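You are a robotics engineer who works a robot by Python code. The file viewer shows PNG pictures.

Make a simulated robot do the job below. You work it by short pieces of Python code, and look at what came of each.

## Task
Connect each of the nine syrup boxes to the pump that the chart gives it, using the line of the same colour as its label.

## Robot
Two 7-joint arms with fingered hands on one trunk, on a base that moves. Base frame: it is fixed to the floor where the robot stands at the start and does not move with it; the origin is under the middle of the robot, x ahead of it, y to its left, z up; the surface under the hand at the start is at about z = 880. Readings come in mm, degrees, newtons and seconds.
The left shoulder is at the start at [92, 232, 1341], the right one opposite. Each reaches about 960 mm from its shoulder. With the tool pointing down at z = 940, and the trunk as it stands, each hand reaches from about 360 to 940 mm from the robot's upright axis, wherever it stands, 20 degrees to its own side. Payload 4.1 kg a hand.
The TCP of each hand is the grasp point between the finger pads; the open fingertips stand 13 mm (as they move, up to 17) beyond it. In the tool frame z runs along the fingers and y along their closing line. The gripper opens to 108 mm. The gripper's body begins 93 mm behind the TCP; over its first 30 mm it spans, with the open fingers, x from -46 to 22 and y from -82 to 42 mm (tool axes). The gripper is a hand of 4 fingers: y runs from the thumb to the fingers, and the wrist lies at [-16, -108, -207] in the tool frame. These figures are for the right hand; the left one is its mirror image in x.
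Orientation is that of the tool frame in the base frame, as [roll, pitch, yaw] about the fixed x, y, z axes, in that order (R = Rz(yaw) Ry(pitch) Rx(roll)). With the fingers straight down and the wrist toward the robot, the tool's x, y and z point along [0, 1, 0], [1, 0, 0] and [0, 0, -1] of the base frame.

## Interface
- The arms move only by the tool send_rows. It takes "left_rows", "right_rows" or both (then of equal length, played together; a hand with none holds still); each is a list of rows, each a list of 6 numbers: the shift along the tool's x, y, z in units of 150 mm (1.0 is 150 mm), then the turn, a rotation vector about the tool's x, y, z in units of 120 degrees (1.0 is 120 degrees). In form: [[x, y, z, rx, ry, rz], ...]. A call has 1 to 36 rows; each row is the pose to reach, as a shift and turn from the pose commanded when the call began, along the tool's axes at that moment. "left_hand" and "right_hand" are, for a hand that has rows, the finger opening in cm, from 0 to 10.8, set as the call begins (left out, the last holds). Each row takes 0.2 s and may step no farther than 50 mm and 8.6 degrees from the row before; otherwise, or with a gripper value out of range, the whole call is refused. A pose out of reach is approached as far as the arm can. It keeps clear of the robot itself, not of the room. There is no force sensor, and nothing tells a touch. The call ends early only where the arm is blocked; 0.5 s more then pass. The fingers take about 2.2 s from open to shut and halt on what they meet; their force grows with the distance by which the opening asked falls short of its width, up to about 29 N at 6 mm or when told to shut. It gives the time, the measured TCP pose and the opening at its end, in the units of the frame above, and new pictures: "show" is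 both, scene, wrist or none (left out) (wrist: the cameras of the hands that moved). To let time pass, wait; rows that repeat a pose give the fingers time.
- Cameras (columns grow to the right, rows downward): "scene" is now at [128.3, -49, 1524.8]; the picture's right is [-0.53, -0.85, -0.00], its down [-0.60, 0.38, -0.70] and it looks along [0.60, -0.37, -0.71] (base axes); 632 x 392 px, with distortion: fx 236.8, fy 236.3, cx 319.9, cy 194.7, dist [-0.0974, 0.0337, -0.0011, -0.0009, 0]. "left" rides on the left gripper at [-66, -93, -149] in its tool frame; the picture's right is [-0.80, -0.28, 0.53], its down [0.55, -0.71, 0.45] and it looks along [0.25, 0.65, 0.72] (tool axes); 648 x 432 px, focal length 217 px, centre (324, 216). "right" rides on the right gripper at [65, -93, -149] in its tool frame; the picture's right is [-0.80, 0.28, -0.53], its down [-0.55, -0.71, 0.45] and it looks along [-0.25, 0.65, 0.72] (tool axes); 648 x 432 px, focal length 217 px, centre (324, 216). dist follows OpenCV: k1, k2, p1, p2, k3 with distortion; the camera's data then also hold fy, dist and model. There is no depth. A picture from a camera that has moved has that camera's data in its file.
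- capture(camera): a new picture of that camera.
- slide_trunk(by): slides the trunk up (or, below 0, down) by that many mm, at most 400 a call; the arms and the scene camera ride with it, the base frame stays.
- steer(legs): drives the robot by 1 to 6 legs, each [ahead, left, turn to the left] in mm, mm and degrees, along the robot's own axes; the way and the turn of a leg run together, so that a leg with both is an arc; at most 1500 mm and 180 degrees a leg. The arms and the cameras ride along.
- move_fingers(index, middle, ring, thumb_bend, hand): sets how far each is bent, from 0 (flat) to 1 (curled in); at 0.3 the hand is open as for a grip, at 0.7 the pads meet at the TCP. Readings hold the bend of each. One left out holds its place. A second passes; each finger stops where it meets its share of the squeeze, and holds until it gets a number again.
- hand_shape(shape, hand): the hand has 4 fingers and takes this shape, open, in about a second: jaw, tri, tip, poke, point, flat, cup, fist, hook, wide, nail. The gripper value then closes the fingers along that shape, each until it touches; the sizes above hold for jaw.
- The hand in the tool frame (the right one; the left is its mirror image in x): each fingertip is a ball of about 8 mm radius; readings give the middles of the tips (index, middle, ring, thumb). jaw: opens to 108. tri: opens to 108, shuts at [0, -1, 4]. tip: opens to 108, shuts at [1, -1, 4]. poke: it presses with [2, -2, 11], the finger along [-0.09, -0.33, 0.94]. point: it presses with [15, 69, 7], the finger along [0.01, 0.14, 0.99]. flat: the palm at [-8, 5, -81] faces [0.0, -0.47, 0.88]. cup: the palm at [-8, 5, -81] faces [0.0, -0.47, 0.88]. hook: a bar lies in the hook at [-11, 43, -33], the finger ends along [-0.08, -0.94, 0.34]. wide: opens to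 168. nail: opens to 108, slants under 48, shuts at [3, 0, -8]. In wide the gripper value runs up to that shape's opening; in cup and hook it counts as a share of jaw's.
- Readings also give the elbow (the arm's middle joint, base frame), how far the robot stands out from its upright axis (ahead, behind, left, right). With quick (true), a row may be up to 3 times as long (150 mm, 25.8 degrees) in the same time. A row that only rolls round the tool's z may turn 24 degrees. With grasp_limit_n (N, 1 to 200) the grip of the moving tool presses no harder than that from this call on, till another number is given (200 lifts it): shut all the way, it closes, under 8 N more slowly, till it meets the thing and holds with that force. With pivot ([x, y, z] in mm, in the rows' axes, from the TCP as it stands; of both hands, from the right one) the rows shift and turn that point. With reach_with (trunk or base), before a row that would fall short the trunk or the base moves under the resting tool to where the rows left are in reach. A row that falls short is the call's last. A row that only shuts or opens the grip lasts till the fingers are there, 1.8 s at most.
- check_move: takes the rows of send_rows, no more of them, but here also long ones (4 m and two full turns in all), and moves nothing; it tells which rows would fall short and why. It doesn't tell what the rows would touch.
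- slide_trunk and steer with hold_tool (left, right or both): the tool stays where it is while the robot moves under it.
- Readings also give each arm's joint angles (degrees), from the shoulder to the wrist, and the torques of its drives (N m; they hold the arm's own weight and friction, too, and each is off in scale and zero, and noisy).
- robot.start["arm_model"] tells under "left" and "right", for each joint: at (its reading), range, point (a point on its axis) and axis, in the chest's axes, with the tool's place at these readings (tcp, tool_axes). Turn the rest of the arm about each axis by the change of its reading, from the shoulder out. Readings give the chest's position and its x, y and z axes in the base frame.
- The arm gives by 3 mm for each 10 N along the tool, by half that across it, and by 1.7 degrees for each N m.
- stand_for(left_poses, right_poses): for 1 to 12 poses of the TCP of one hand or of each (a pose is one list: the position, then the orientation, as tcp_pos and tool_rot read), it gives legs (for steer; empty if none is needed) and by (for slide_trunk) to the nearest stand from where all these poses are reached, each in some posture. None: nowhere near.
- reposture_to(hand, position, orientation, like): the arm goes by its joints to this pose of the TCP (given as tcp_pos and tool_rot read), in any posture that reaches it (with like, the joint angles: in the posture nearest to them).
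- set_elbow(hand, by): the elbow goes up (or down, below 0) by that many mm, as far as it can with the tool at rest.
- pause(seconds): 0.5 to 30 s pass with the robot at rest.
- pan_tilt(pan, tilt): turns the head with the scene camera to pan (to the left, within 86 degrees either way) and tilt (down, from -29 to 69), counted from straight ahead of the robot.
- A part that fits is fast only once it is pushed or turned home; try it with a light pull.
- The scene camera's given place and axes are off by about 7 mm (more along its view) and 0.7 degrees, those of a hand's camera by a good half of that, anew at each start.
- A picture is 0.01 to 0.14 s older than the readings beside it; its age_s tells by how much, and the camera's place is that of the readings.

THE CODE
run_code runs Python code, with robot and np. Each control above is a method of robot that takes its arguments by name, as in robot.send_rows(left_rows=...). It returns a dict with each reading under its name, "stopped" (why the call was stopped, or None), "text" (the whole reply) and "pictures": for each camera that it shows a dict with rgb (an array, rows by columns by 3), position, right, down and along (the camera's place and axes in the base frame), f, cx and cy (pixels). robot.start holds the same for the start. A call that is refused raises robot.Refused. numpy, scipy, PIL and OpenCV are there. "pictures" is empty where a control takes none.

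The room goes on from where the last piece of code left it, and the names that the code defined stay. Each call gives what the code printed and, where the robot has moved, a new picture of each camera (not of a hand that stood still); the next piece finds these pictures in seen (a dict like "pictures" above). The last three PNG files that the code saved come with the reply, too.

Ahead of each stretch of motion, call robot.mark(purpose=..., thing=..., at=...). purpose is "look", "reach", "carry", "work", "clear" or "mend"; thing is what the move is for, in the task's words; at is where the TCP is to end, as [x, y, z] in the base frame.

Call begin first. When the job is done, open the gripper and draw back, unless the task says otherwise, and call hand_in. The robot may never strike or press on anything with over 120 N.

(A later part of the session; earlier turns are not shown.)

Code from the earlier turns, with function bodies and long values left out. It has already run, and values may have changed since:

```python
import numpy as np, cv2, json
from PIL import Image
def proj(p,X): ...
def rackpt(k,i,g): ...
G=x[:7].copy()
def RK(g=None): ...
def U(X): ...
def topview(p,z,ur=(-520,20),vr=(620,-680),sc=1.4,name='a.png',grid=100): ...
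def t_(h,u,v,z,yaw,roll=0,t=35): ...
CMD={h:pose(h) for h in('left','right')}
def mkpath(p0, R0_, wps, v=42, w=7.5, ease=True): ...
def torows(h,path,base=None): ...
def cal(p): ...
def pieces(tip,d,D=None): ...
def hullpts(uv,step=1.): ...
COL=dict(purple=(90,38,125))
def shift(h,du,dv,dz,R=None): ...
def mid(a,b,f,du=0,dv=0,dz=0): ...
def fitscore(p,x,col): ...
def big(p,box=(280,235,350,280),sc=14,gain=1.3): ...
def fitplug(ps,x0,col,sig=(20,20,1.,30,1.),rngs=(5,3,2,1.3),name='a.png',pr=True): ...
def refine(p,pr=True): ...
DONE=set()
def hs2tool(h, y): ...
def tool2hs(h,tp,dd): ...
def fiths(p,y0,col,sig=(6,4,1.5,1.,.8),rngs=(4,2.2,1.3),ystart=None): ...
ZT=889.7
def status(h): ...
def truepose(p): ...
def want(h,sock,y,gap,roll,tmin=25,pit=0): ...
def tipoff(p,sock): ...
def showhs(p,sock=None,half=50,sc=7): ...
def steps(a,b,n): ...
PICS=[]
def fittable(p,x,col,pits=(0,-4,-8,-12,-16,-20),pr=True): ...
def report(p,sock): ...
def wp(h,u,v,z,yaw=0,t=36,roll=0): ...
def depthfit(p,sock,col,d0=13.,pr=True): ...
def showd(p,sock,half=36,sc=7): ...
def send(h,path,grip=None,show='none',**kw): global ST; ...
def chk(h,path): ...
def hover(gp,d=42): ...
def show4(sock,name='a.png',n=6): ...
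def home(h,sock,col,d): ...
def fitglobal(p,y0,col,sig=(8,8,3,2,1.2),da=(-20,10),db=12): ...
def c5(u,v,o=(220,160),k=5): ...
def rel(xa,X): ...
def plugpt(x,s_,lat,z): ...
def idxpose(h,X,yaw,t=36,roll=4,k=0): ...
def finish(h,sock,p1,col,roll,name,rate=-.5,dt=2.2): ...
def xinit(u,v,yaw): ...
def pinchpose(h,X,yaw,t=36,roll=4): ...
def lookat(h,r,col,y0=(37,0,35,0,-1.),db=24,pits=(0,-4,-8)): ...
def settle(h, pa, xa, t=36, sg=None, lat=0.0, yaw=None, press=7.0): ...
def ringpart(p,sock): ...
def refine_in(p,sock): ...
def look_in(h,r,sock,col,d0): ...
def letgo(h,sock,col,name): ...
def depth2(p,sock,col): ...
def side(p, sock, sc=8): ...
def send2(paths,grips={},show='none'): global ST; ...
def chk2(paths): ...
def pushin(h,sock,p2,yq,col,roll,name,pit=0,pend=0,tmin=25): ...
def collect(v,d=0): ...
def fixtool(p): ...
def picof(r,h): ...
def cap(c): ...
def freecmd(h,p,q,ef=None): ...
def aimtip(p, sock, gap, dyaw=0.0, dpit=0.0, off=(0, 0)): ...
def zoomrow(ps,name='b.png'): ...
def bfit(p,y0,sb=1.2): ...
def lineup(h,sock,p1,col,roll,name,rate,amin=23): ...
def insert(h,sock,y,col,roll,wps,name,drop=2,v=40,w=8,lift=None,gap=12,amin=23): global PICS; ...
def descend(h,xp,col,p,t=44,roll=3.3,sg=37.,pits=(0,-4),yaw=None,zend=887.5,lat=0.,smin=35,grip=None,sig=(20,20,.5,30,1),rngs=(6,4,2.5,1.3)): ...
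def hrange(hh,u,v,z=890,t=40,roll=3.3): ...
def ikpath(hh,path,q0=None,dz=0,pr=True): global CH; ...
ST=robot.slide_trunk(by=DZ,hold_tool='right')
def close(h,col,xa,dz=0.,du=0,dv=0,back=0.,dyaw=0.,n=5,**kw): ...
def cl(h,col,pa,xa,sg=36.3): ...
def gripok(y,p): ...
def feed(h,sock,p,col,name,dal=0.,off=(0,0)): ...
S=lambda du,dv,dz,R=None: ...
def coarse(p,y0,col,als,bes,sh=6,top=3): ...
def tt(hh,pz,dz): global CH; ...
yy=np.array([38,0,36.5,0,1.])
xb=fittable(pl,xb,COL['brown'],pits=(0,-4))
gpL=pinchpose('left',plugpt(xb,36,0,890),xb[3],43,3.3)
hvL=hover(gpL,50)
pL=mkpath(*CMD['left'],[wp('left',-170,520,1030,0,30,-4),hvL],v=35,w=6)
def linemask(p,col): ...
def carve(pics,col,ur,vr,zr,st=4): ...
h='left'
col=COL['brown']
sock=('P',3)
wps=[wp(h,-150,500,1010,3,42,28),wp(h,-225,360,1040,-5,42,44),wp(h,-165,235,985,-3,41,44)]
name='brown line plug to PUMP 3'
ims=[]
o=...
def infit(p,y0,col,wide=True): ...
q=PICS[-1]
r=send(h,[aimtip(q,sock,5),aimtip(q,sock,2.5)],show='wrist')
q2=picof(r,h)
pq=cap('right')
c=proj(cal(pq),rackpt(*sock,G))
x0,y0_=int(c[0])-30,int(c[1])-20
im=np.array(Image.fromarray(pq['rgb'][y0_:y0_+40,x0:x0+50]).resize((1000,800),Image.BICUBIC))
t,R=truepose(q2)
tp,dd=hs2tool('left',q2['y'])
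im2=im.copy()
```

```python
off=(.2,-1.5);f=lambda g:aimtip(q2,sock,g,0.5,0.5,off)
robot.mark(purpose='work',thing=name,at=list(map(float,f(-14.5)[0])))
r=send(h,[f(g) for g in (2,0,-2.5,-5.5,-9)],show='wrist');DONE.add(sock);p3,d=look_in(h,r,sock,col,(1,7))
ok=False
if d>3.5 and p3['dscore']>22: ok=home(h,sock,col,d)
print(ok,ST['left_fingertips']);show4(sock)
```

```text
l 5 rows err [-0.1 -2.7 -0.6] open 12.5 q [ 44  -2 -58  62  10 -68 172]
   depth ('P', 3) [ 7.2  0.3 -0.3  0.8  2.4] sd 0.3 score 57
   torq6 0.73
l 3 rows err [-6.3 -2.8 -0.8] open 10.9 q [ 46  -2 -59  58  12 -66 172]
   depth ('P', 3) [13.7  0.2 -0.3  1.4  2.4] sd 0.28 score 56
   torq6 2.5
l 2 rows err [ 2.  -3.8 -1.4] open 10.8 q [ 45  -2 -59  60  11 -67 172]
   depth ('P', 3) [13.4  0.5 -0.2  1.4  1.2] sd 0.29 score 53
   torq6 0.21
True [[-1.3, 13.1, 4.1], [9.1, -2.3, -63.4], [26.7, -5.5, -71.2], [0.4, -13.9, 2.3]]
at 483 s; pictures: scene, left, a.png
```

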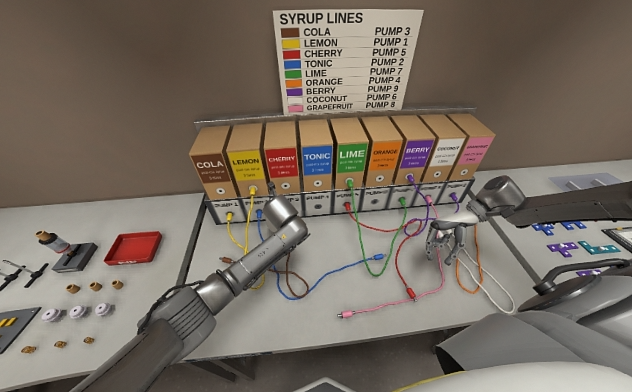

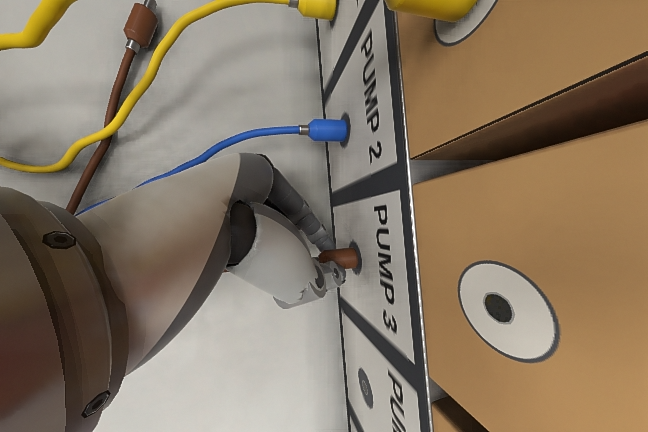

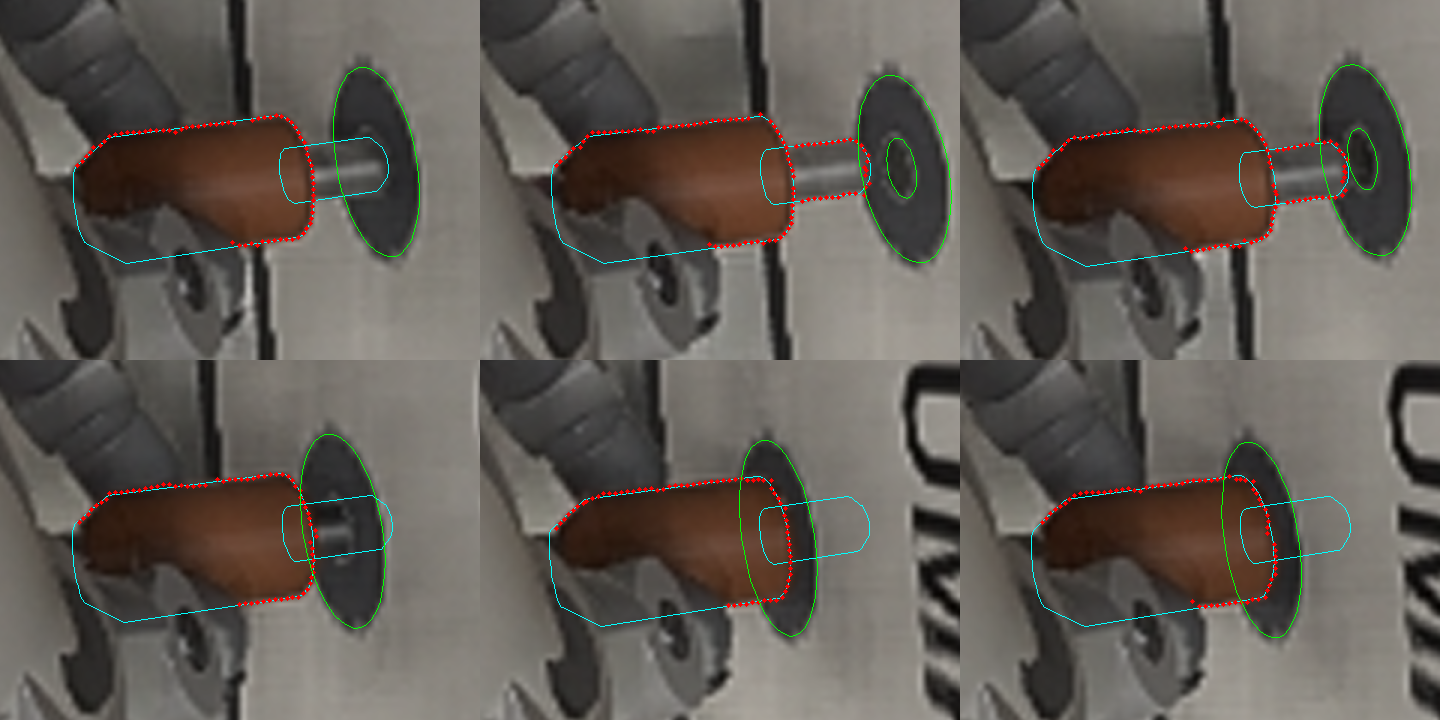

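```python
for q in PICS[-3:]:
    z,(tp,dd),ed=q['dz'];t,R=truepose(q);print('true in hand',tool2hs('left',R.T@(tp-t),R.T@dd),'tips mean',q['tips'][[0,3],1].mean())
    qq=dict(q);print('  fit',infit(qq,q2['y'],col,False),tipoff(qq,sock))
q=cap('left');ims=[]
for s_,c_ in ((('P',3),'brown'),(('P',2),'blue'),(('P',1),'yellow')):
    qq=dict(q)
    try:
        refine_in(qq,s_);depthfit(qq,s_,COL[c_]);ims.append(showd(qq,s_,half=34,sc=8))
    except Exception as e: print(s_,e)
Image.fromarray(np.hstack(ims)).save('a.png')
```

```text
true in hand [40.2 -3.6 34.7  0.4  1.4] tips mean -0.4500000000000002
  fit [46.2 -1.1 35.   0.6  1.5] (array([ 7.6, -0.8, -3.8]), array([-1.3, -3.7]))
true in hand [39.7 -3.3 33.5  0.8  1.7] tips mean -0.40000000000000036
  fit [44.6 -0.1 33.4  0.6  1.9] (array([13.7, -0.1, -2.8]), array([ 0.3, -3.4]))
true in hand [40.9 -2.3 34.6  0.4  2.1] tips mean -0.40000000000000036
  fit [50.6  1.3 34.8  0.6  2.3] (array([13.6, -1.2, -5.9]), array([-2.5, -8.5]))
   depth ('P', 3) [13.4  0.5 -0.2  1.4  1.5] sd 0.29 score 53
   depth ('P', 2) [14.1  0.1 -0.5 -0.9  2.5] sd 0.24 score 86
   depth ('P', 1) [13.4 -0.1 -0.1  0.8  0.4] sd 0.31 score 48
at 483 s; pictures: a.png
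```

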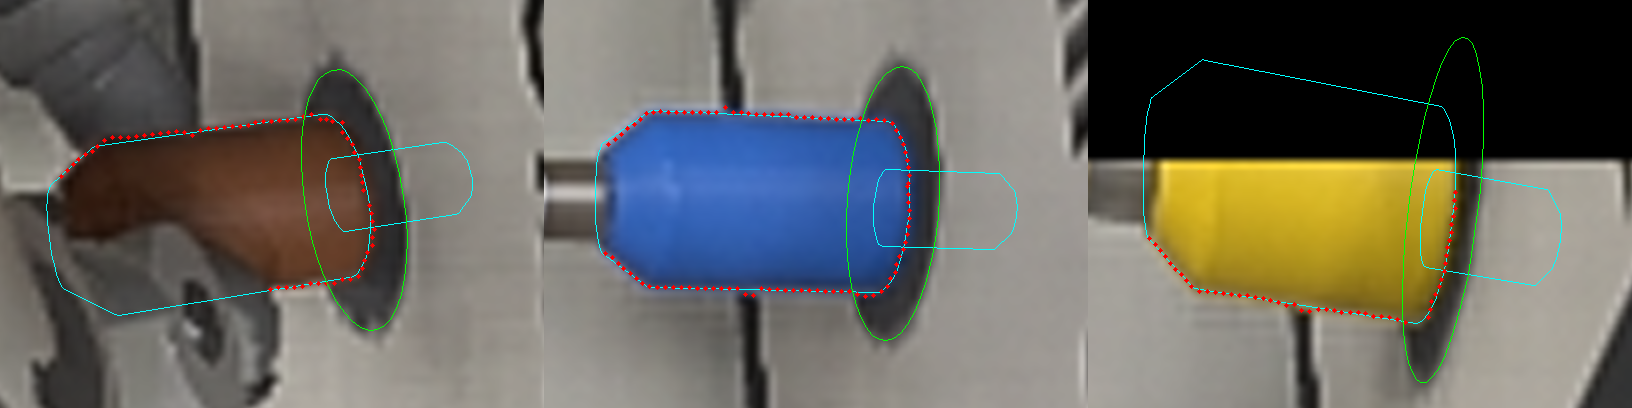

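```python
c0=CMD[h]
r=send(h,steps(c0,shift(h,13.5,0,0),2),show='wrist');p4,d=look_in(h,r,sock,col,13)
r=send(h,[shift(h,-7,0,0),shift(h,-11,0,0)],show='wrist');p5,d=look_in(h,r,sock,col,13)
show4(sock,n=3)
```

```text
l 2 rows err [-9.8 -3.9  1.2] open 10.8 q [ 46  -3 -58  58  12 -66 172]
   depth ('P', 3) [13.6  0.3 -0.1  1.9  1.1] sd 0.27 score 56
   torq6 3.53
l 2 rows err [ 0.4 -3.3 -0.5] open 11.0 q [ 45  -2 -58  60  11 -67 172]
   depth ('P', 3) [13.8  0.3 -0.4  1.8  3.5] sd 0.27 score 56
   torq6 1.32
at 484 s; pictures: scene, a.png
```

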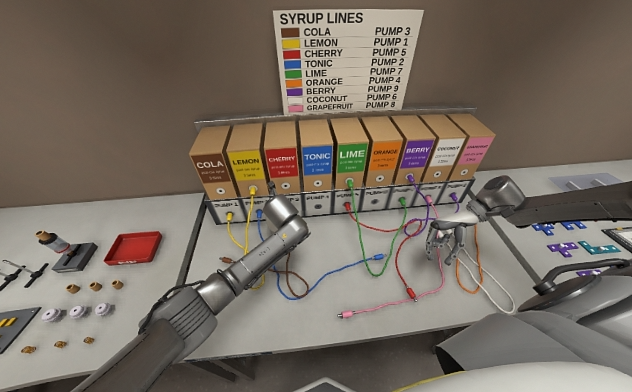

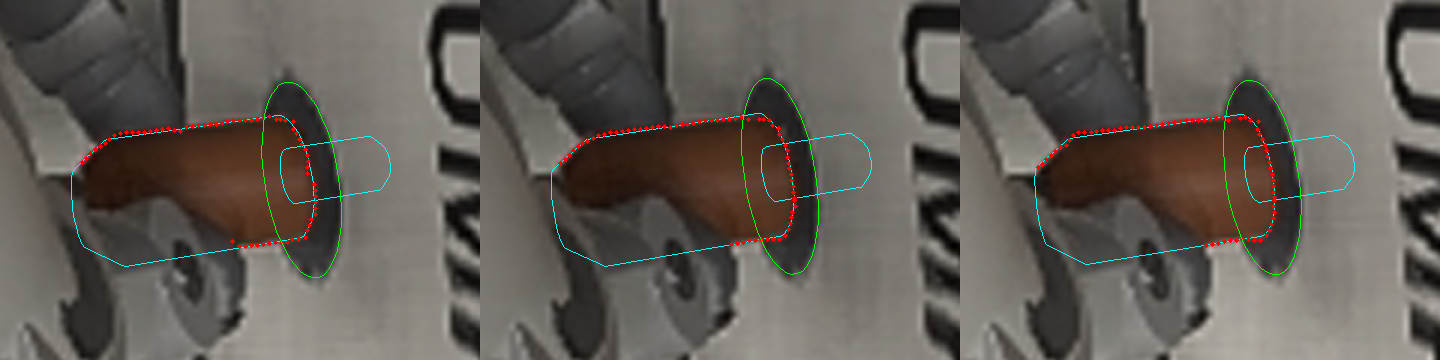

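```python
p,d=letgo(h,sock,col,name)
ps=cap('scene');pq=cap('right');refine(pq)
a=topview(cal(ps),ZT,ur=(-470,30),vr=(620,-200),sc=1.5,name=None,grid=50)
b=topview(cal(p),ZT,ur=(-300,30),vr=(620,200),sc=2.27,name=None,grid=50)
Image.fromarray(a).save('a.png');Image.fromarray(b).save('b.png')
Image.fromarray(pq['rgb'][0:220,230:450]).resize((1100,1100),Image.BICUBIC).save('c.png')
```

```text
l 5 rows err [ 1.1 -2.6 -1.9] open 29.4 q [ 44   1 -57  67  11 -71 172]
   depth ('P', 3) [13.7  0.1 -0.2  1.3  2.1] sd 0.33 score 49
sockets P4 B1 B3 B4 B6 v [-0.24, 0.7, 0.4, -0.1, -0.08, 0.01]
at 486 s; pictures: scene, left, a.png, b.png, c.png
```

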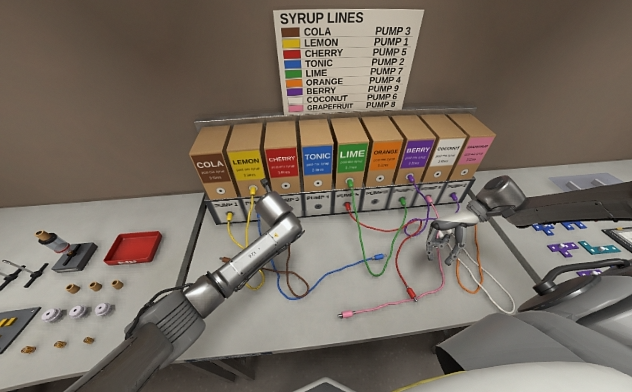

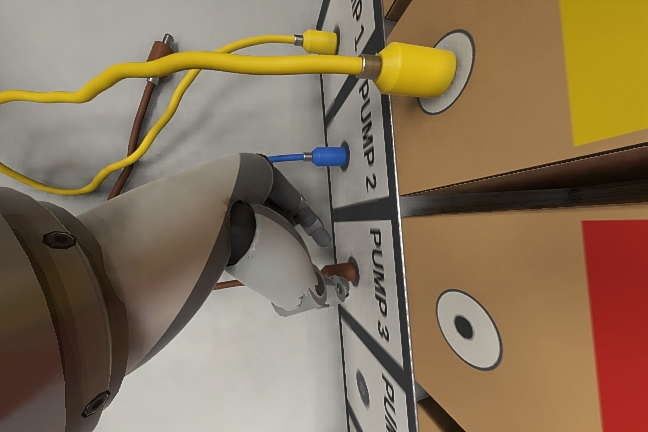

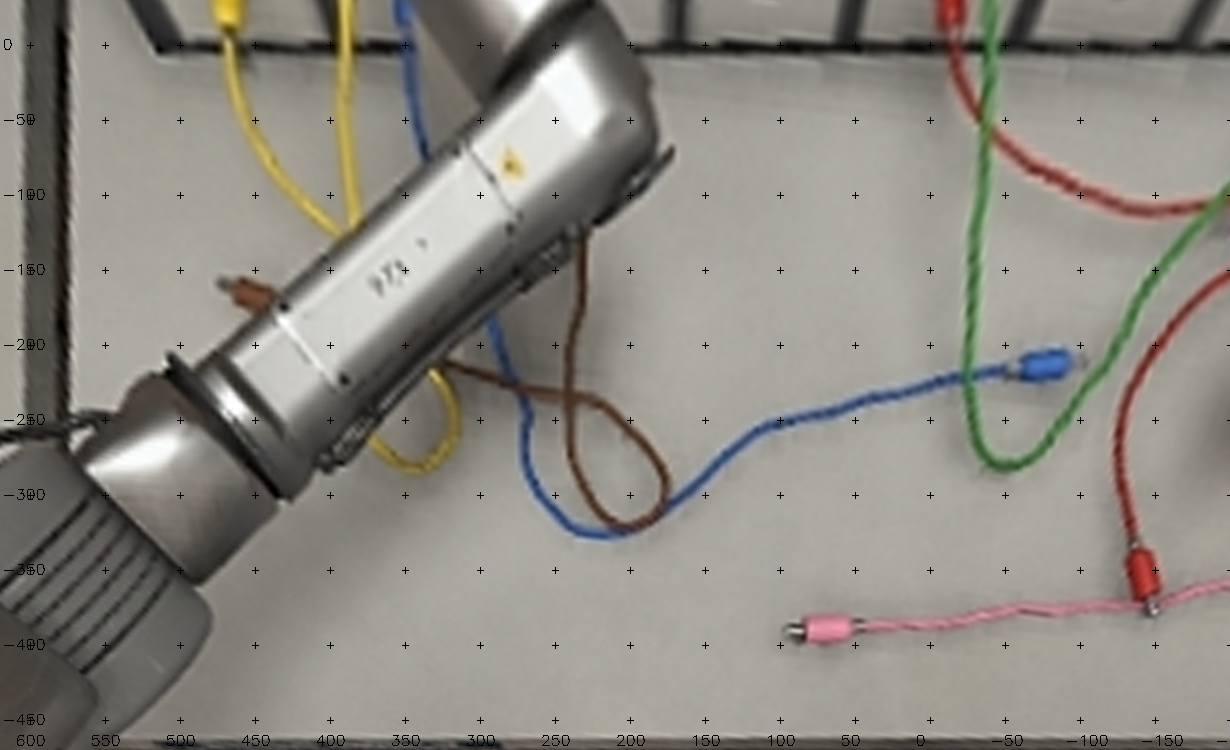

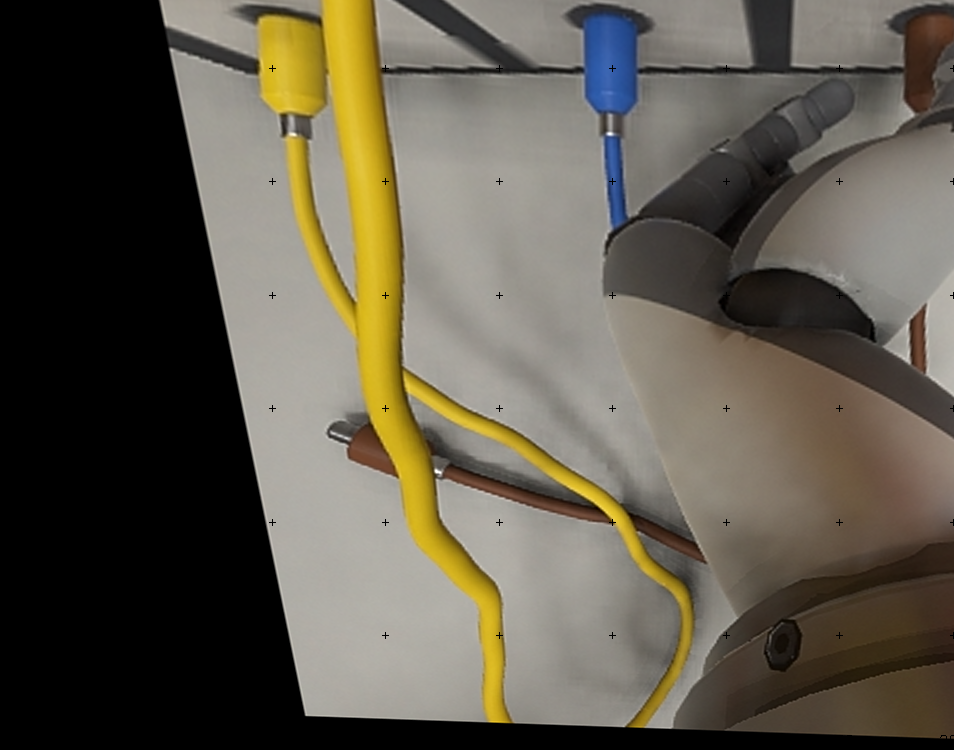

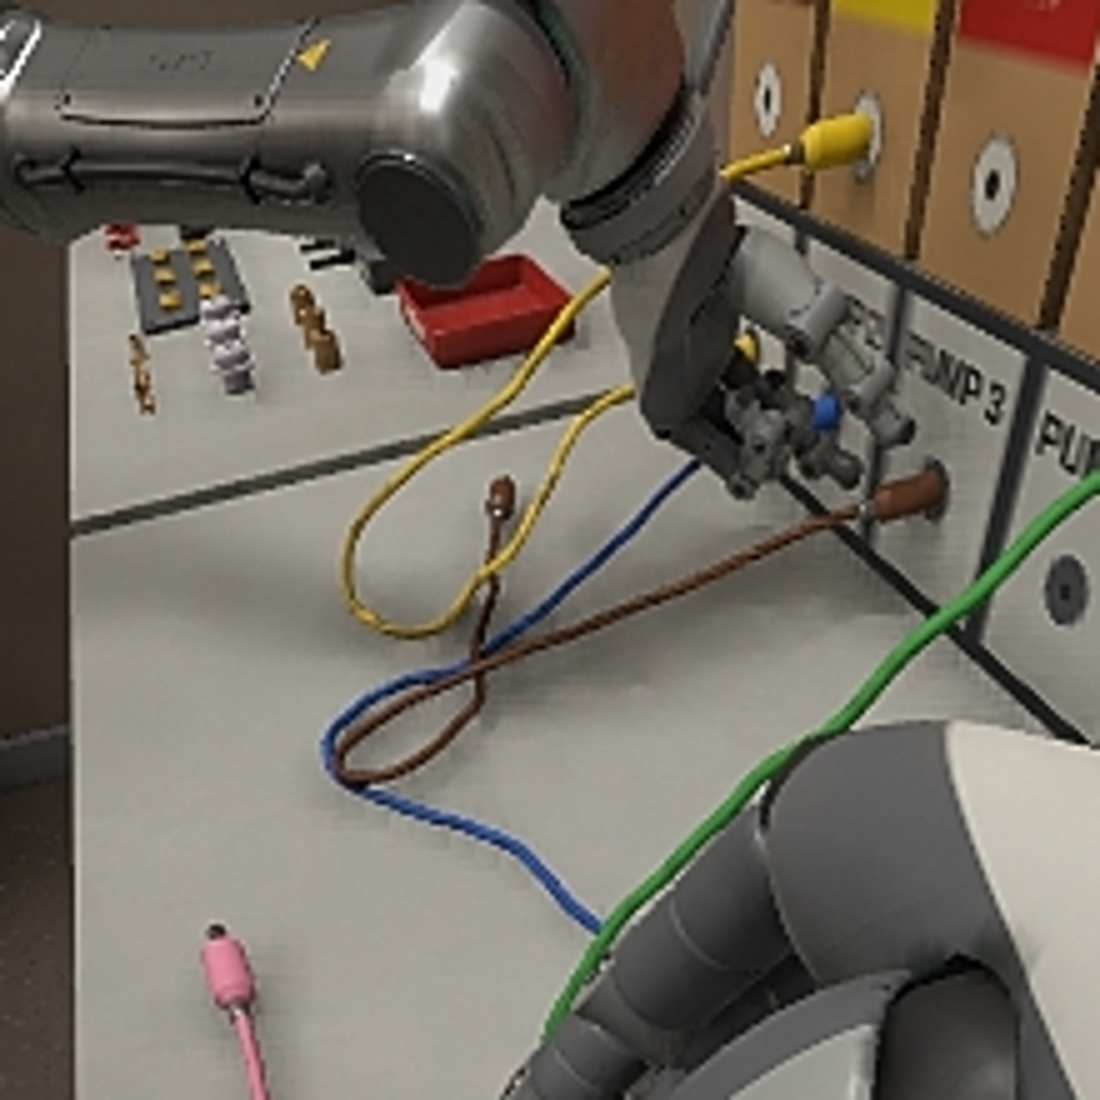

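```python
xb=fitplug([p4],xinit(-159,475,72),col,name='a.png',rngs=(6,4,2.5,1.3));xb=fittable(p4,xb,col,pits=(0,-4));print(xb)
for dz in (0,):
    for ro in(78,70,60): print('R B1',ro,tt('right',want('right',('B',1),yy,-14,ro),dz))
    for yw in(80,100,120): print('R pick',yw,tt('right',wp('right',-390,400,890,yw,43,3.3),dz))
gpL=pinchpose('left',plugpt(xb,25,0,890),xb[3]-180+5,38,3.3);hvL=hover(gpL,45)
wps=[wp('left',-150,235,1010,0,42,42),wp('left',-235,350,1060,-30,40,28),wp('left',-200,480,1010,-80,38,10),hvL]
pL=mkpath(*CMD['left'],wps,v=42,w=7.5);endL=wp('left',-390,415,893,-85,38,3.3)
full=pL+mkpath(*hvL,[gpL])+mkpath(*gpL,[endL]);chk('left',full);o=ikpath('left',full);print(o[len(pL)][2])
```

```text
plug [-159.4  474.6  889.4   71.9    0.1] med 0.19 n 79
Traceback (most recent call last):
  File "code194", line 1, in <module>
    xb=fitplug([p4],xinit(-159,475,72),col,name='a.png',rngs=(6,4,2.5,1.3));xb=fittable(p4,xb,col,pits=(0,-4));print(xb)
                                                                               ~~~~~~~~^^^^^^^^^^^^^^^^^^^^^^^
  File "code40", line 6, in fittable
    cc=onz(cal(p),*c0,zc);x0=np.r_[U(cc+dirv(x[3],pit)*29),x[3],pit]
  File "code2", line 12, in onz
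    o,d=ray(p,u,v); return o+d*(z-o[2])/d[2]
        ~~~^^^^^^^
TypeError: 'numpy.ndarray' object is not callable
at 486 s; pictures: a.png
```

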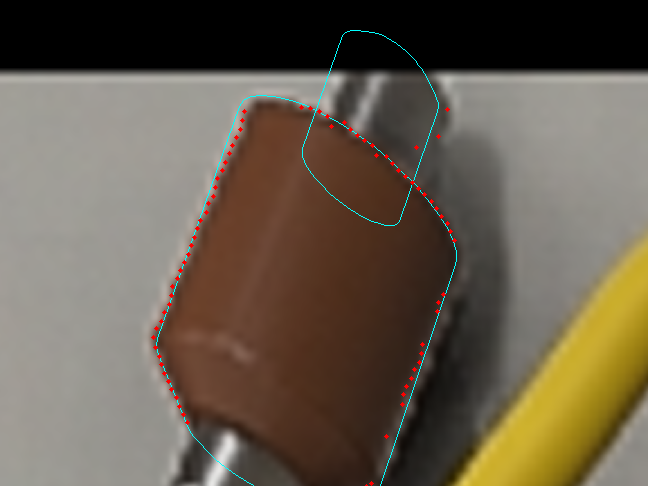

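```python
import linecache,ast
defs={}
for k in range(1,400):
    L=linecache.getlines(f'code{k}')
    if not L: continue
    s=''.join(L)
    try: tr=ast.parse(s)
    except: continue
    for n_ in tr.body:
        if isinstance(n_,ast.FunctionDef): defs[n_.name]=ast.get_source_segment(s,n_)
bad=[k for k in defs if not callable(globals().get(k))];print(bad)
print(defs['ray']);exec(defs['ray'])
```

```text
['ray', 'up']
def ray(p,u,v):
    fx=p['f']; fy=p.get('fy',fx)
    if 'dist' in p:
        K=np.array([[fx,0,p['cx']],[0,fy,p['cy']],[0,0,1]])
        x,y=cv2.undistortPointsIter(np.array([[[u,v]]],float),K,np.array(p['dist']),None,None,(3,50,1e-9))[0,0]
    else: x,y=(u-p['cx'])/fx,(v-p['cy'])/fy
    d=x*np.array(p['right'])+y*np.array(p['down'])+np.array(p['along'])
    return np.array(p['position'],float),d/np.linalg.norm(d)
at 486 s; pictures: none, as the robot has not moved
```

```python
for ro in(78,70,60): print('R B1',ro,tt('right',want('right',('B',1),yy,-14,ro),0))
for yw in(80,100,120): print('R pick',yw,tt('right',wp('right',-390,400,890,yw,43,3.3),0))
gpL=pinchpose('left',plugpt(xb,25,0,890),xb[3]-180+5,38,3.3);hvL=hover(gpL,45)
wps=[wp('left',-150,235,1010,0,42,42),wp('left',-235,350,1060,-30,40,28),wp('left',-200,480,1010,-80,38,10),hvL]
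pL=mkpath(*CMD['left'],wps,v=42,w=7.5);endL=wp('left',-390,415,893,-85,38,3.3)
full=pL+mkpath(*hvL,[gpL])+mkpath(*gpL,[endL]);chk('left',full);o=ikpath('left',full);print(o[len(pL)][2])
```

```text
R B1 78 [ 35 -21  -4  72  -6 -64 161] e2 m2
R B1 70 [ 38 -21  -6  69 -12 -68 163] e2 m2
R B1 60 [ 42 -21  -8  64 -17 -74 164] e3 m2
R pick 80 [-10  -1 -57  94 -45 -49 110] e0 m22
R pick 100 [ -4   6 -57 100 -19 -44  86] e0 m29
R pick 120 [  7  14 -59 102   9 -42  65] e0 m37
31 every row is in reach
max err 0 bad rows [] min margin 6 last [-1, 48, -49, 117, 27, -30, 58]
[33, 31, -34, 74, 81, -54, 0]
at 486 s; pictures: scene
```

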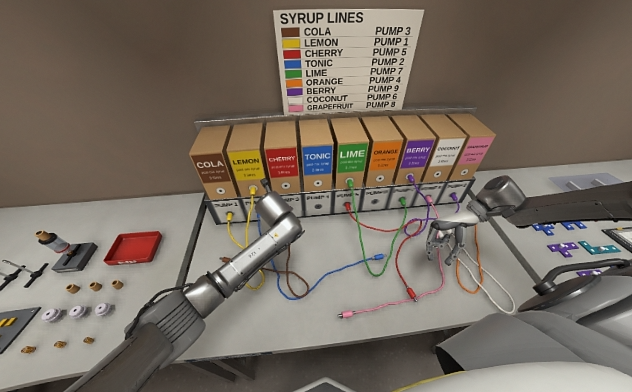

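```python
exec(defs['up']);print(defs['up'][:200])
T=16
gpL=pinchpose('left',plugpt(xb,27,0,890),xb[3]-180+3,T,1.5);hvL=hover(gpL,45)
wps=[wp('left',-150,235,1010,0,42,42),wp('left',-235,350,1060,-30,34,28),wp('left',-200,470,1010,-80,22,8),hvL]
pL=mkpath(*CMD['left'],wps,v=42,w=7.5)
drag=[wp('left',-290,440,900,-103,T,1.5),wp('left',-385,470,902,-128,T,1.5),wp('left',-350,515,900,-168,T,1.5),wp('left',-225,525,891,-190,T,1.5)]
pD=mkpath(*gpL,drag,v=38,w=8)
full=pL+mkpath(*hvL,[gpL])+pD;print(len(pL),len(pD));chk('left',full);o=ikpath('left',full);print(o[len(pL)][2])
print(hrange('left',-235,525),[t_('left',-235,525,890,yw,3.3,43) for yw in(0,20,40,50)])
for nm,pt in dict(wrist=[16,-108,-207],cam=[-66,-93,-149],thumbbase=[20,-70,-100],knuck=[-25,44,-60],ring=[51,20,-70]).items(): print(nm,U(gpL[0]+gpL[1]@np.array(pt)),U(drag[-1][0]+drag[-1][1]@np.array(pt)))
```

```text
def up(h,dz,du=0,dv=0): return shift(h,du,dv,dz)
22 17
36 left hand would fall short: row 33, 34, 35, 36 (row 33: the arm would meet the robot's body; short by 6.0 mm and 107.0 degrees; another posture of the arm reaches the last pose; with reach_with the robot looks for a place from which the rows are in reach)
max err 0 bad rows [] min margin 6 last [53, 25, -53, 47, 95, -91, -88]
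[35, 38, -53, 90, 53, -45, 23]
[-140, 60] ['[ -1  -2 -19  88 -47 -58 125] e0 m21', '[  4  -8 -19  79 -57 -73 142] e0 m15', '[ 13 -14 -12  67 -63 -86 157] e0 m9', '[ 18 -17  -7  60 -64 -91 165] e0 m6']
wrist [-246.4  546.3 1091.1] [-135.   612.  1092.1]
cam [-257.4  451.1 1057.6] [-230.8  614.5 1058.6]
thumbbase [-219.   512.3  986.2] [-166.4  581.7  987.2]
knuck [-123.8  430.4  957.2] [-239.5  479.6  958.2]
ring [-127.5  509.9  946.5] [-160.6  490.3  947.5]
at 486 s; pictures: scene
```

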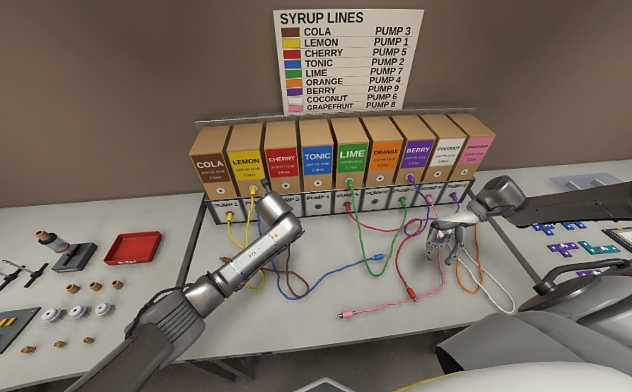

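```python
def variant(T,ub,ue,ye):
    gpL=pinchpose('left',plugpt(xb,27,0,890),xb[3]-180+3,T,2.5);hvL=hover(gpL,45)
    wps=[wp('left',-150,235,1010,0,42,42),wp('left',-235,350,1060,-30,36,28),wp('left',-200,470,1010,-80,T+3,8),hvL]
    pL=mkpath(*CMD['left'],wps,v=42,w=7.5)
    drag=[wp('left',-280,440,900,-112,T,2.5),wp('left',ub,470,902,-142,T,2.5),wp('left',ub+25,515,900,-172,T,2.5),wp('left',ue,525,891,ye,T,2.5)]
    pD=mkpath(*gpL,drag,v=38,w=8);return gpL,hvL,pL,drag,pD
for T,ub,ue,ye in[(16,-375,-230,-190),(24,-380,-260,-190),(30,-385,-285,-188)]:
    gpL,hvL,pL,drag,pD=variant(T,ub,ue,ye);full=pL[1::2]+[hvL,gpL]+pD;print(T);chk('left',full);o=ikpath('left',full);print([a[2][5] for a in o])
```

```text
16
29 left hand would fall short: row 24, 25, 26, 27, 28, 29 (row 24: the arm would meet the robot's body; short by 5.0 mm and 112.0 degrees; another posture of the arm reaches the last pose; with reach_with the robot looks for a place from which the rows are in reach)
max err 0 bad rows [] min margin 7 last [52, 27, -55, 51, 96, -89, -86]
[-76, -85, -93, -99, -96, -85, -74, -65, -57, -49, -46, -47, -44, -45, -45, -45, -45, -44, -45, -47, -51, -57, -62, -68, -73, -79, -84, -87, -89]
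24
27 left hand would fall short: row 23, 24, 25, 26, 27 (row 23: the arm would meet the robot's body; short by 5.0 mm and 113.0 degrees; another posture of the arm reaches the last pose; with reach_with the robot looks for a place from which the rows are in reach)
max err 0 bad rows [] min margin 7 last [52, 27, -58, 50, 98, -93, -82]
[-76, -85, -93, -99, -94, -80, -67, -56, -48, -45, -47, -44, -44, -44, -44, -44, -46, -49, -54, -59, -65, -70, -76, -81, -87, -91, -93]
30
27 left hand would fall short: row 24 (row 24: joint 3, 5 at its end (1 is at the shoulder); short by 12.0 mm and 199.0 degrees; another posture of the arm reaches the last pose; with reach_with the robot looks for a place from which the rows are in reach)
max err 0 bad rows [] min margin 7 last [51, 27, -59, 50, 100, -96, -77]
[-76, -85, -93, -99, -93, -78, -64, -52, -44, -47, -50, -47, -47, -47, -46, -46, -49, -53, -57, -63, -68, -73, -78, -83, -89, -93, -96]
at 486 s; pictures: scene
```

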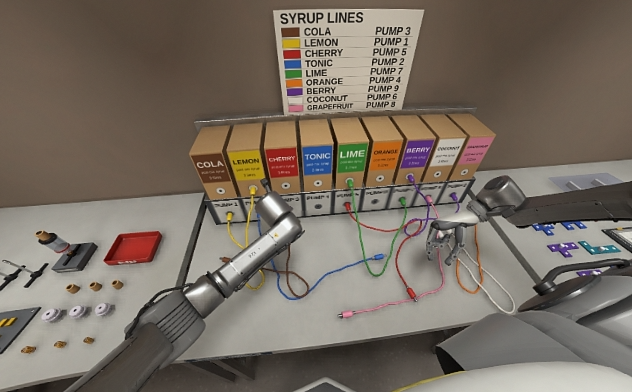

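```python
_torows0=torows
def torows(h,path):
    rows=np.array(_torows0(h,path),float);prev=np.zeros(3)
    for r_ in rows:
        v=r_[3:]*120;n=np.linalg.norm(v)
        if n>90:
            alt=v*(n-360)/n
            if np.linalg.norm(alt-prev)<np.linalg.norm(v-prev): v=alt
        r_[3:]=v/120;prev=v
    return rows.tolist()
for T,ub,ue,ye in[(16,-375,-230,-190),(22,-380,-245,-190)]:
    gpL,hvL,pL,drag,pD=variant(T,ub,ue,ye);full=pL[1::2]+[hvL,gpL]+pD;print(T);chk('left',full)
```

```text
16
29 every row is in reach
22
28 every row is in reach
at 486 s; pictures: scene
```

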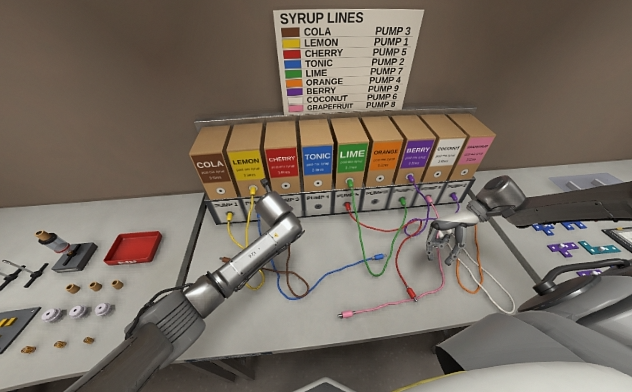

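```python
T=22;gpL,hvL,pL,drag,pD=variant(T,-380,-245,-190)
robot.mark(purpose='reach',thing='brown plug lying under the yellow loop',at=list(map(float,gpL[0])))
r=send(h,pL,grip=2.9,show='wrist');ph=picof(r,h);refine(ph)
x=fitplug([ph],xb,col,sig=(20,20,.5,30,1),rngs=(6,4,2.5,1.3),name='a.png');print(fitscore(ph,x,col))
Image.fromarray(ph['rgb']).resize((1296,864),Image.BICUBIC).save('b.png')
```

```text
l 21 rows err [ 0.1 -1.  -1.9] open 27.7 q [ 47  46 -72  89  68 -31  28]
sockets P4 B1 v [-0.51, 0.12, 0.23, 0.0, -0.04, -0.09]
plug [-156.5  473.8  889.4   64.9   -0.1] med 0.29 n 87
49.05106307910265
at 491 s; pictures: scene, left, a.png, b.png
```

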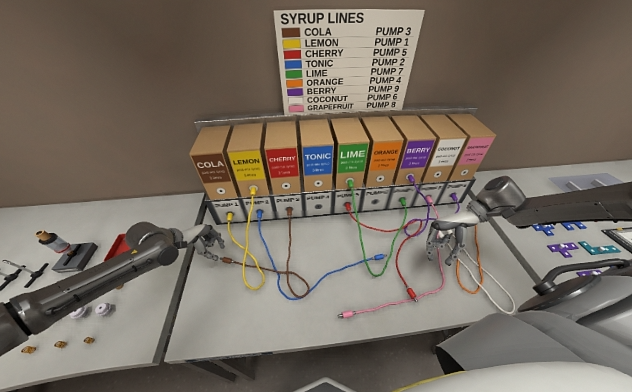

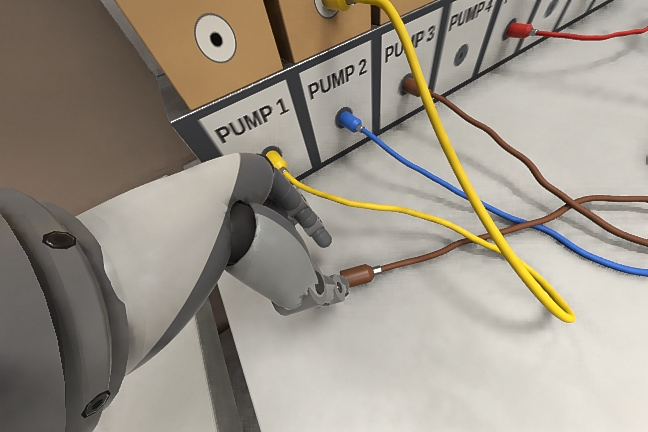

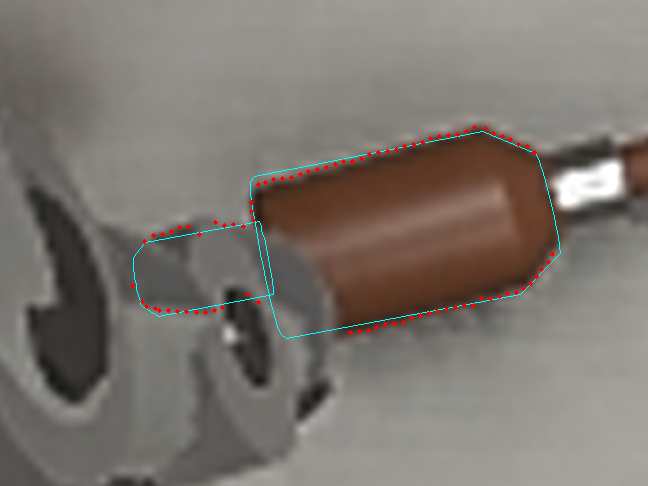

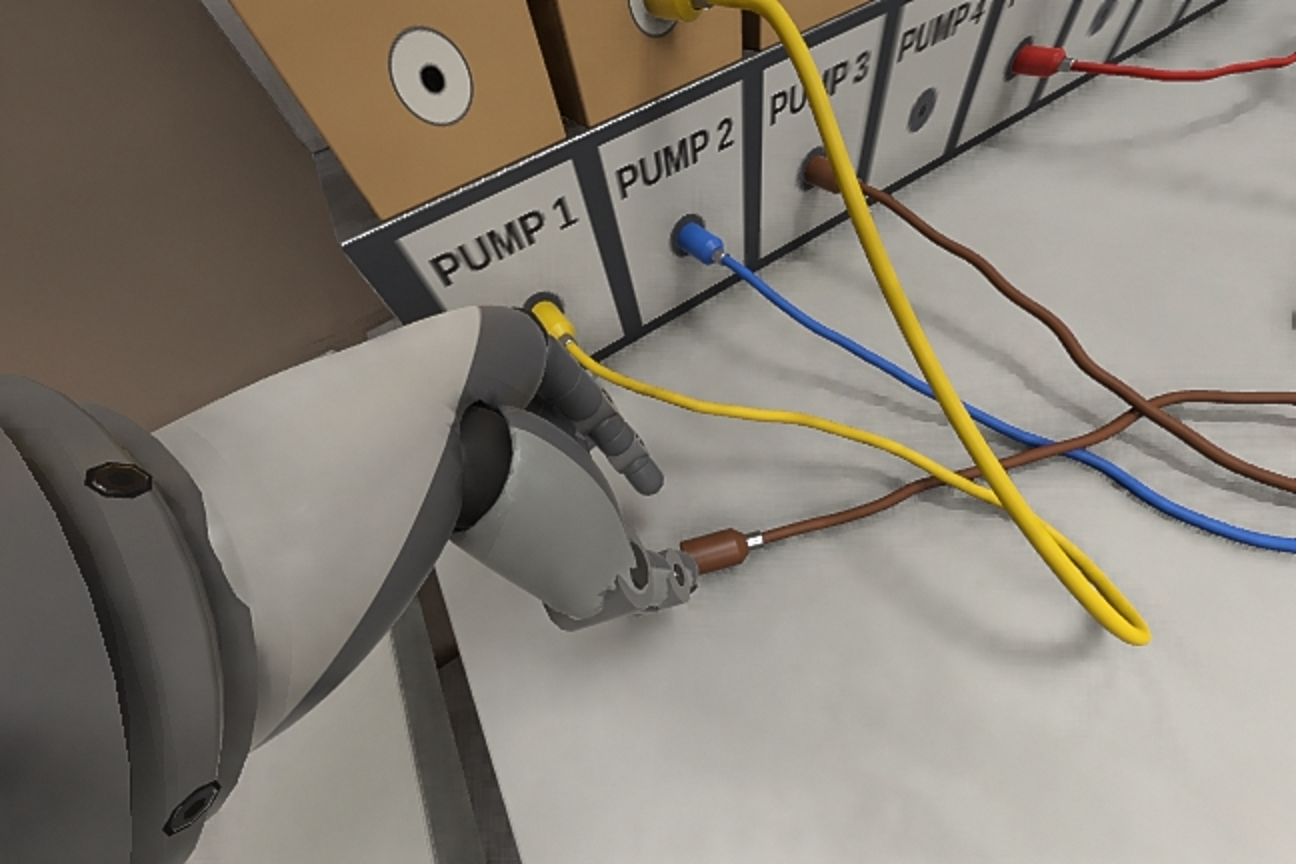

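```python
xm=np.array([-158.6,474.3,889.7,70,0]);f=lambda s_,z:freecmd(h,ph,pinchpose(h,plugpt(xm,s_,0,z),-108,T,2.5))
r=send(h,mkpath(*CMD[h],[f(21,904),f(25,893.5)],v=16,ease=False)+[f(25,890.5),f(25,888)],show='wrist');status(h);pa=picof(r,h)
r=send(h,[shift(h,0,0,-.7)]*5,grip=0,show='wrist');status(h);pb=picof(r,h)
Image.fromarray(np.hstack([big(pa,(285,215,385,315),6,1.2),big(pb,(285,215,385,315),6,1.2)])).save('a.png')
```

```text
l 5 rows err [ 2.4 -3.9  2.2] open 28.1 q [ 46  41 -73  83  72 -28  20]
pinch [-164.2  448.6  891.1] [[-0.1, 21.1, 3.8], [9.1, -3.7, -50.6], [27.0, -7.5, -60.3], [1.2, -22.6, 3.3]] [23.16, 7.48, 6.65, 5.73, -0.63, -0.13, -0.38] t 491.9
l 5 rows err [ 1.6 -4.2  1.9] open 11.1 q [ 46  41 -73  83  72 -28  20]
pinch [-165.   448.2  890.2] [[-1.2, 14.8, 4.2], [9.9, -3.1, -63.3], [27.6, -4.5, -71.1], [-1.1, -11.5, 3.4]] [24.26, 6.49, 5.01, 4.01, -0.7, -0.09, -0.39] t 494.2
at 494 s; pictures: scene, left, a.png
```

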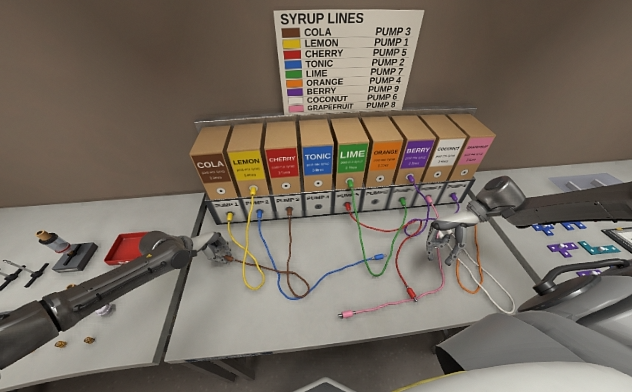

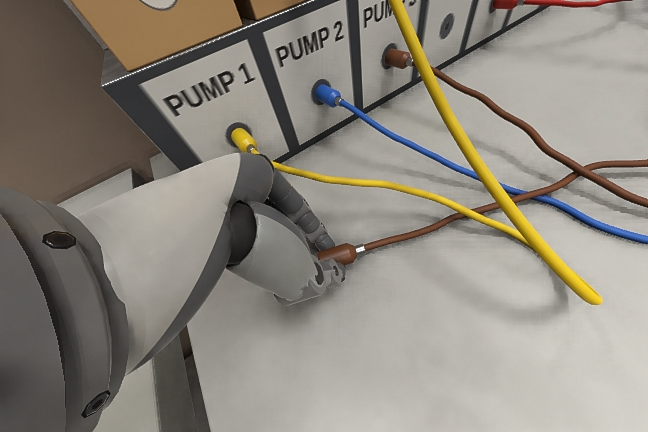

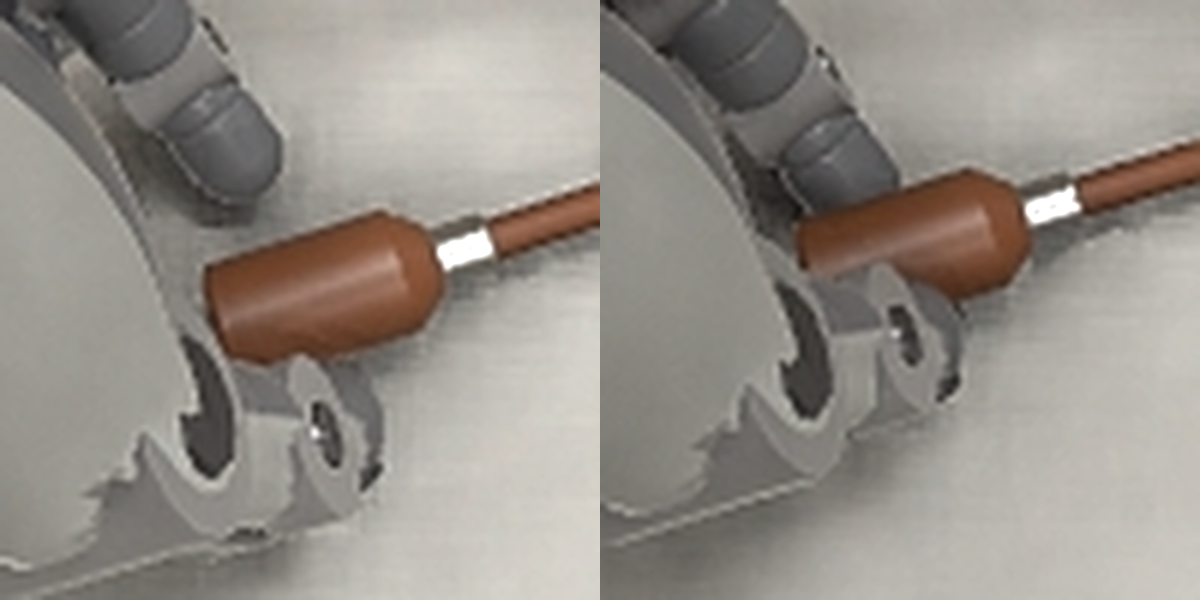

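```python
drag=[wp('left',-280,440,901,-112,T,2.5),wp('left',-380,470,903,-142,T,2.5),wp('left',-355,515,901,-172,T,2.5),wp('left',-245,522,892,-190,T,2.5)]
pD=mkpath(*CMD[h],[shift(h,-15,0,8)]+drag,v=38,w=8)
robot.mark(purpose='carry',thing='brown plug, drawn out from under the yellow loop',at=list(map(float,drag[-1][0])))
r=send(h,pD,show='wrist');status(h);pb=picof(r,h)
ps=cap('scene');topview(cal(ps),ZT,ur=(-470,30),vr=(620,-200),sc=1.5,name='a.png',grid=50);
```

```text
l 16 rows err [ 1.8 -2.  -0.2] open 11.1 q [ 60  27 -74  46 114 -86 -87]
pinch [-243.2  519.9  891.8] [[-1.2, 14.2, 3.7], [9.9, -3.1, -63.3], [26.5, -3.4, -70.8], [-0.4, -10.8, 1.7]] [31.3, 7.22, 4.91, 2.78, -1.1, 1.04, -0.64] t 497.9
at 498 s; pictures: scene, left, a.png
```

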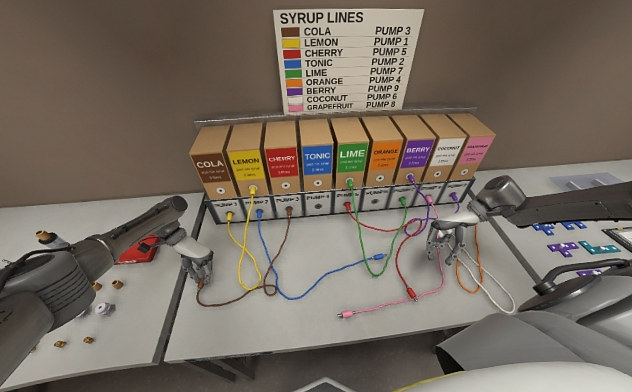

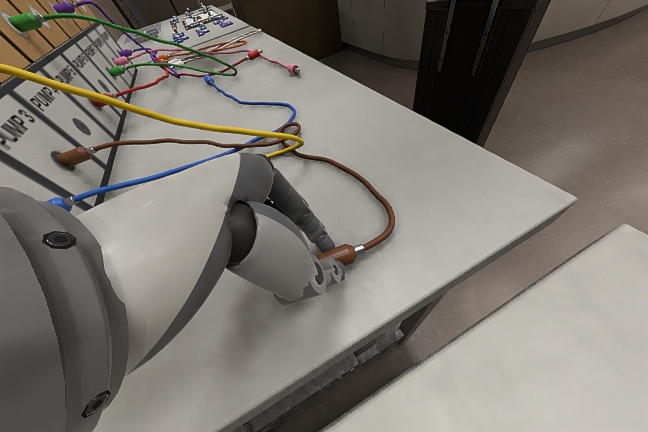

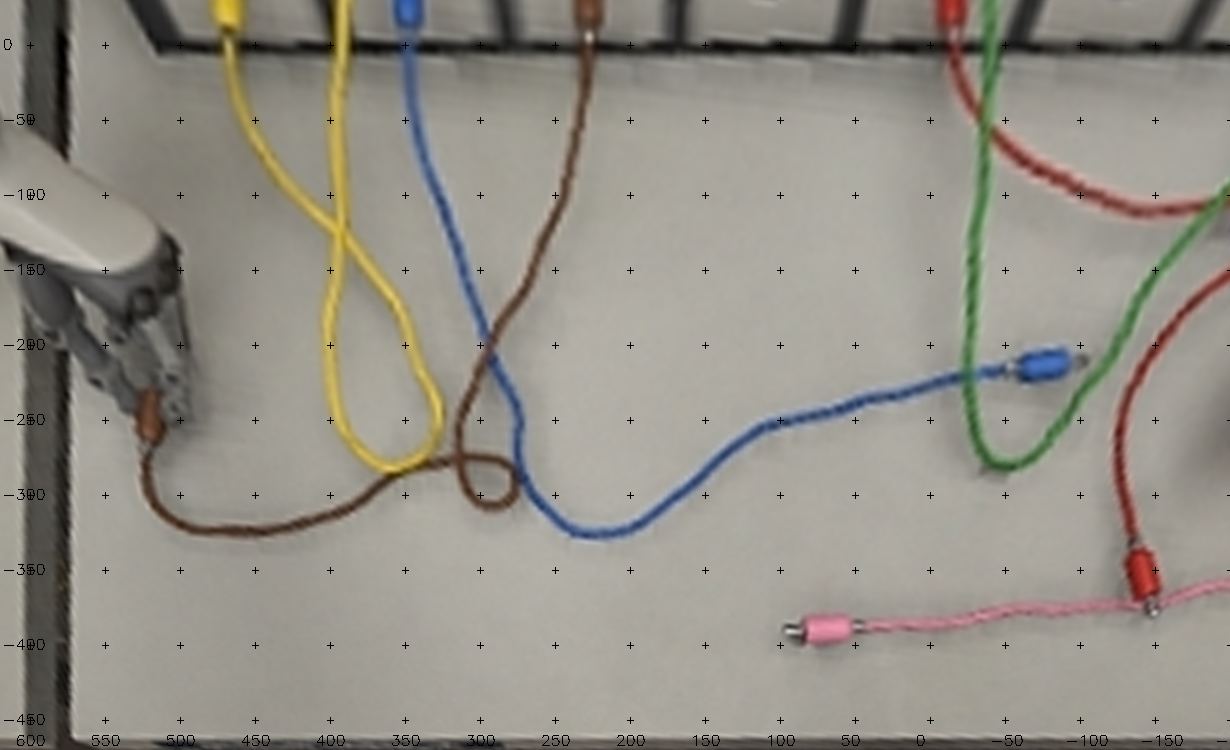

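```python
c=wp('left',-243,508,890,-198,T,2.5)
robot.mark(purpose='clear',thing='brown plug',at=list(map(float,hover(c,40)[0])))
a=wp('left',-240,520,930,-190,T,2.5)
r=send(h,[mid(CMD[h],c,.6),c],show='none')
r=send(h,[c,c,c,c,mid(c,a,.25),mid(c,a,.6),a],grip=2.9,show='wrist');pb=picof(r,h)
ps=cap('scene');topview(cal(ps),ZT,ur=(-470,30),vr=(620,-200),sc=1.5,name='a.png',grid=50);
```

```text
l 2 rows err [3.  1.5 2.6] open 11.1 q [ 62  24 -78  44 113 -88 -92]
l 7 rows err [ 1.3 -2.6 -0.4] open 30.6 q [ 62  33 -76  57 116 -85 -80]
at 502 s; pictures: scene, left, a.png
```

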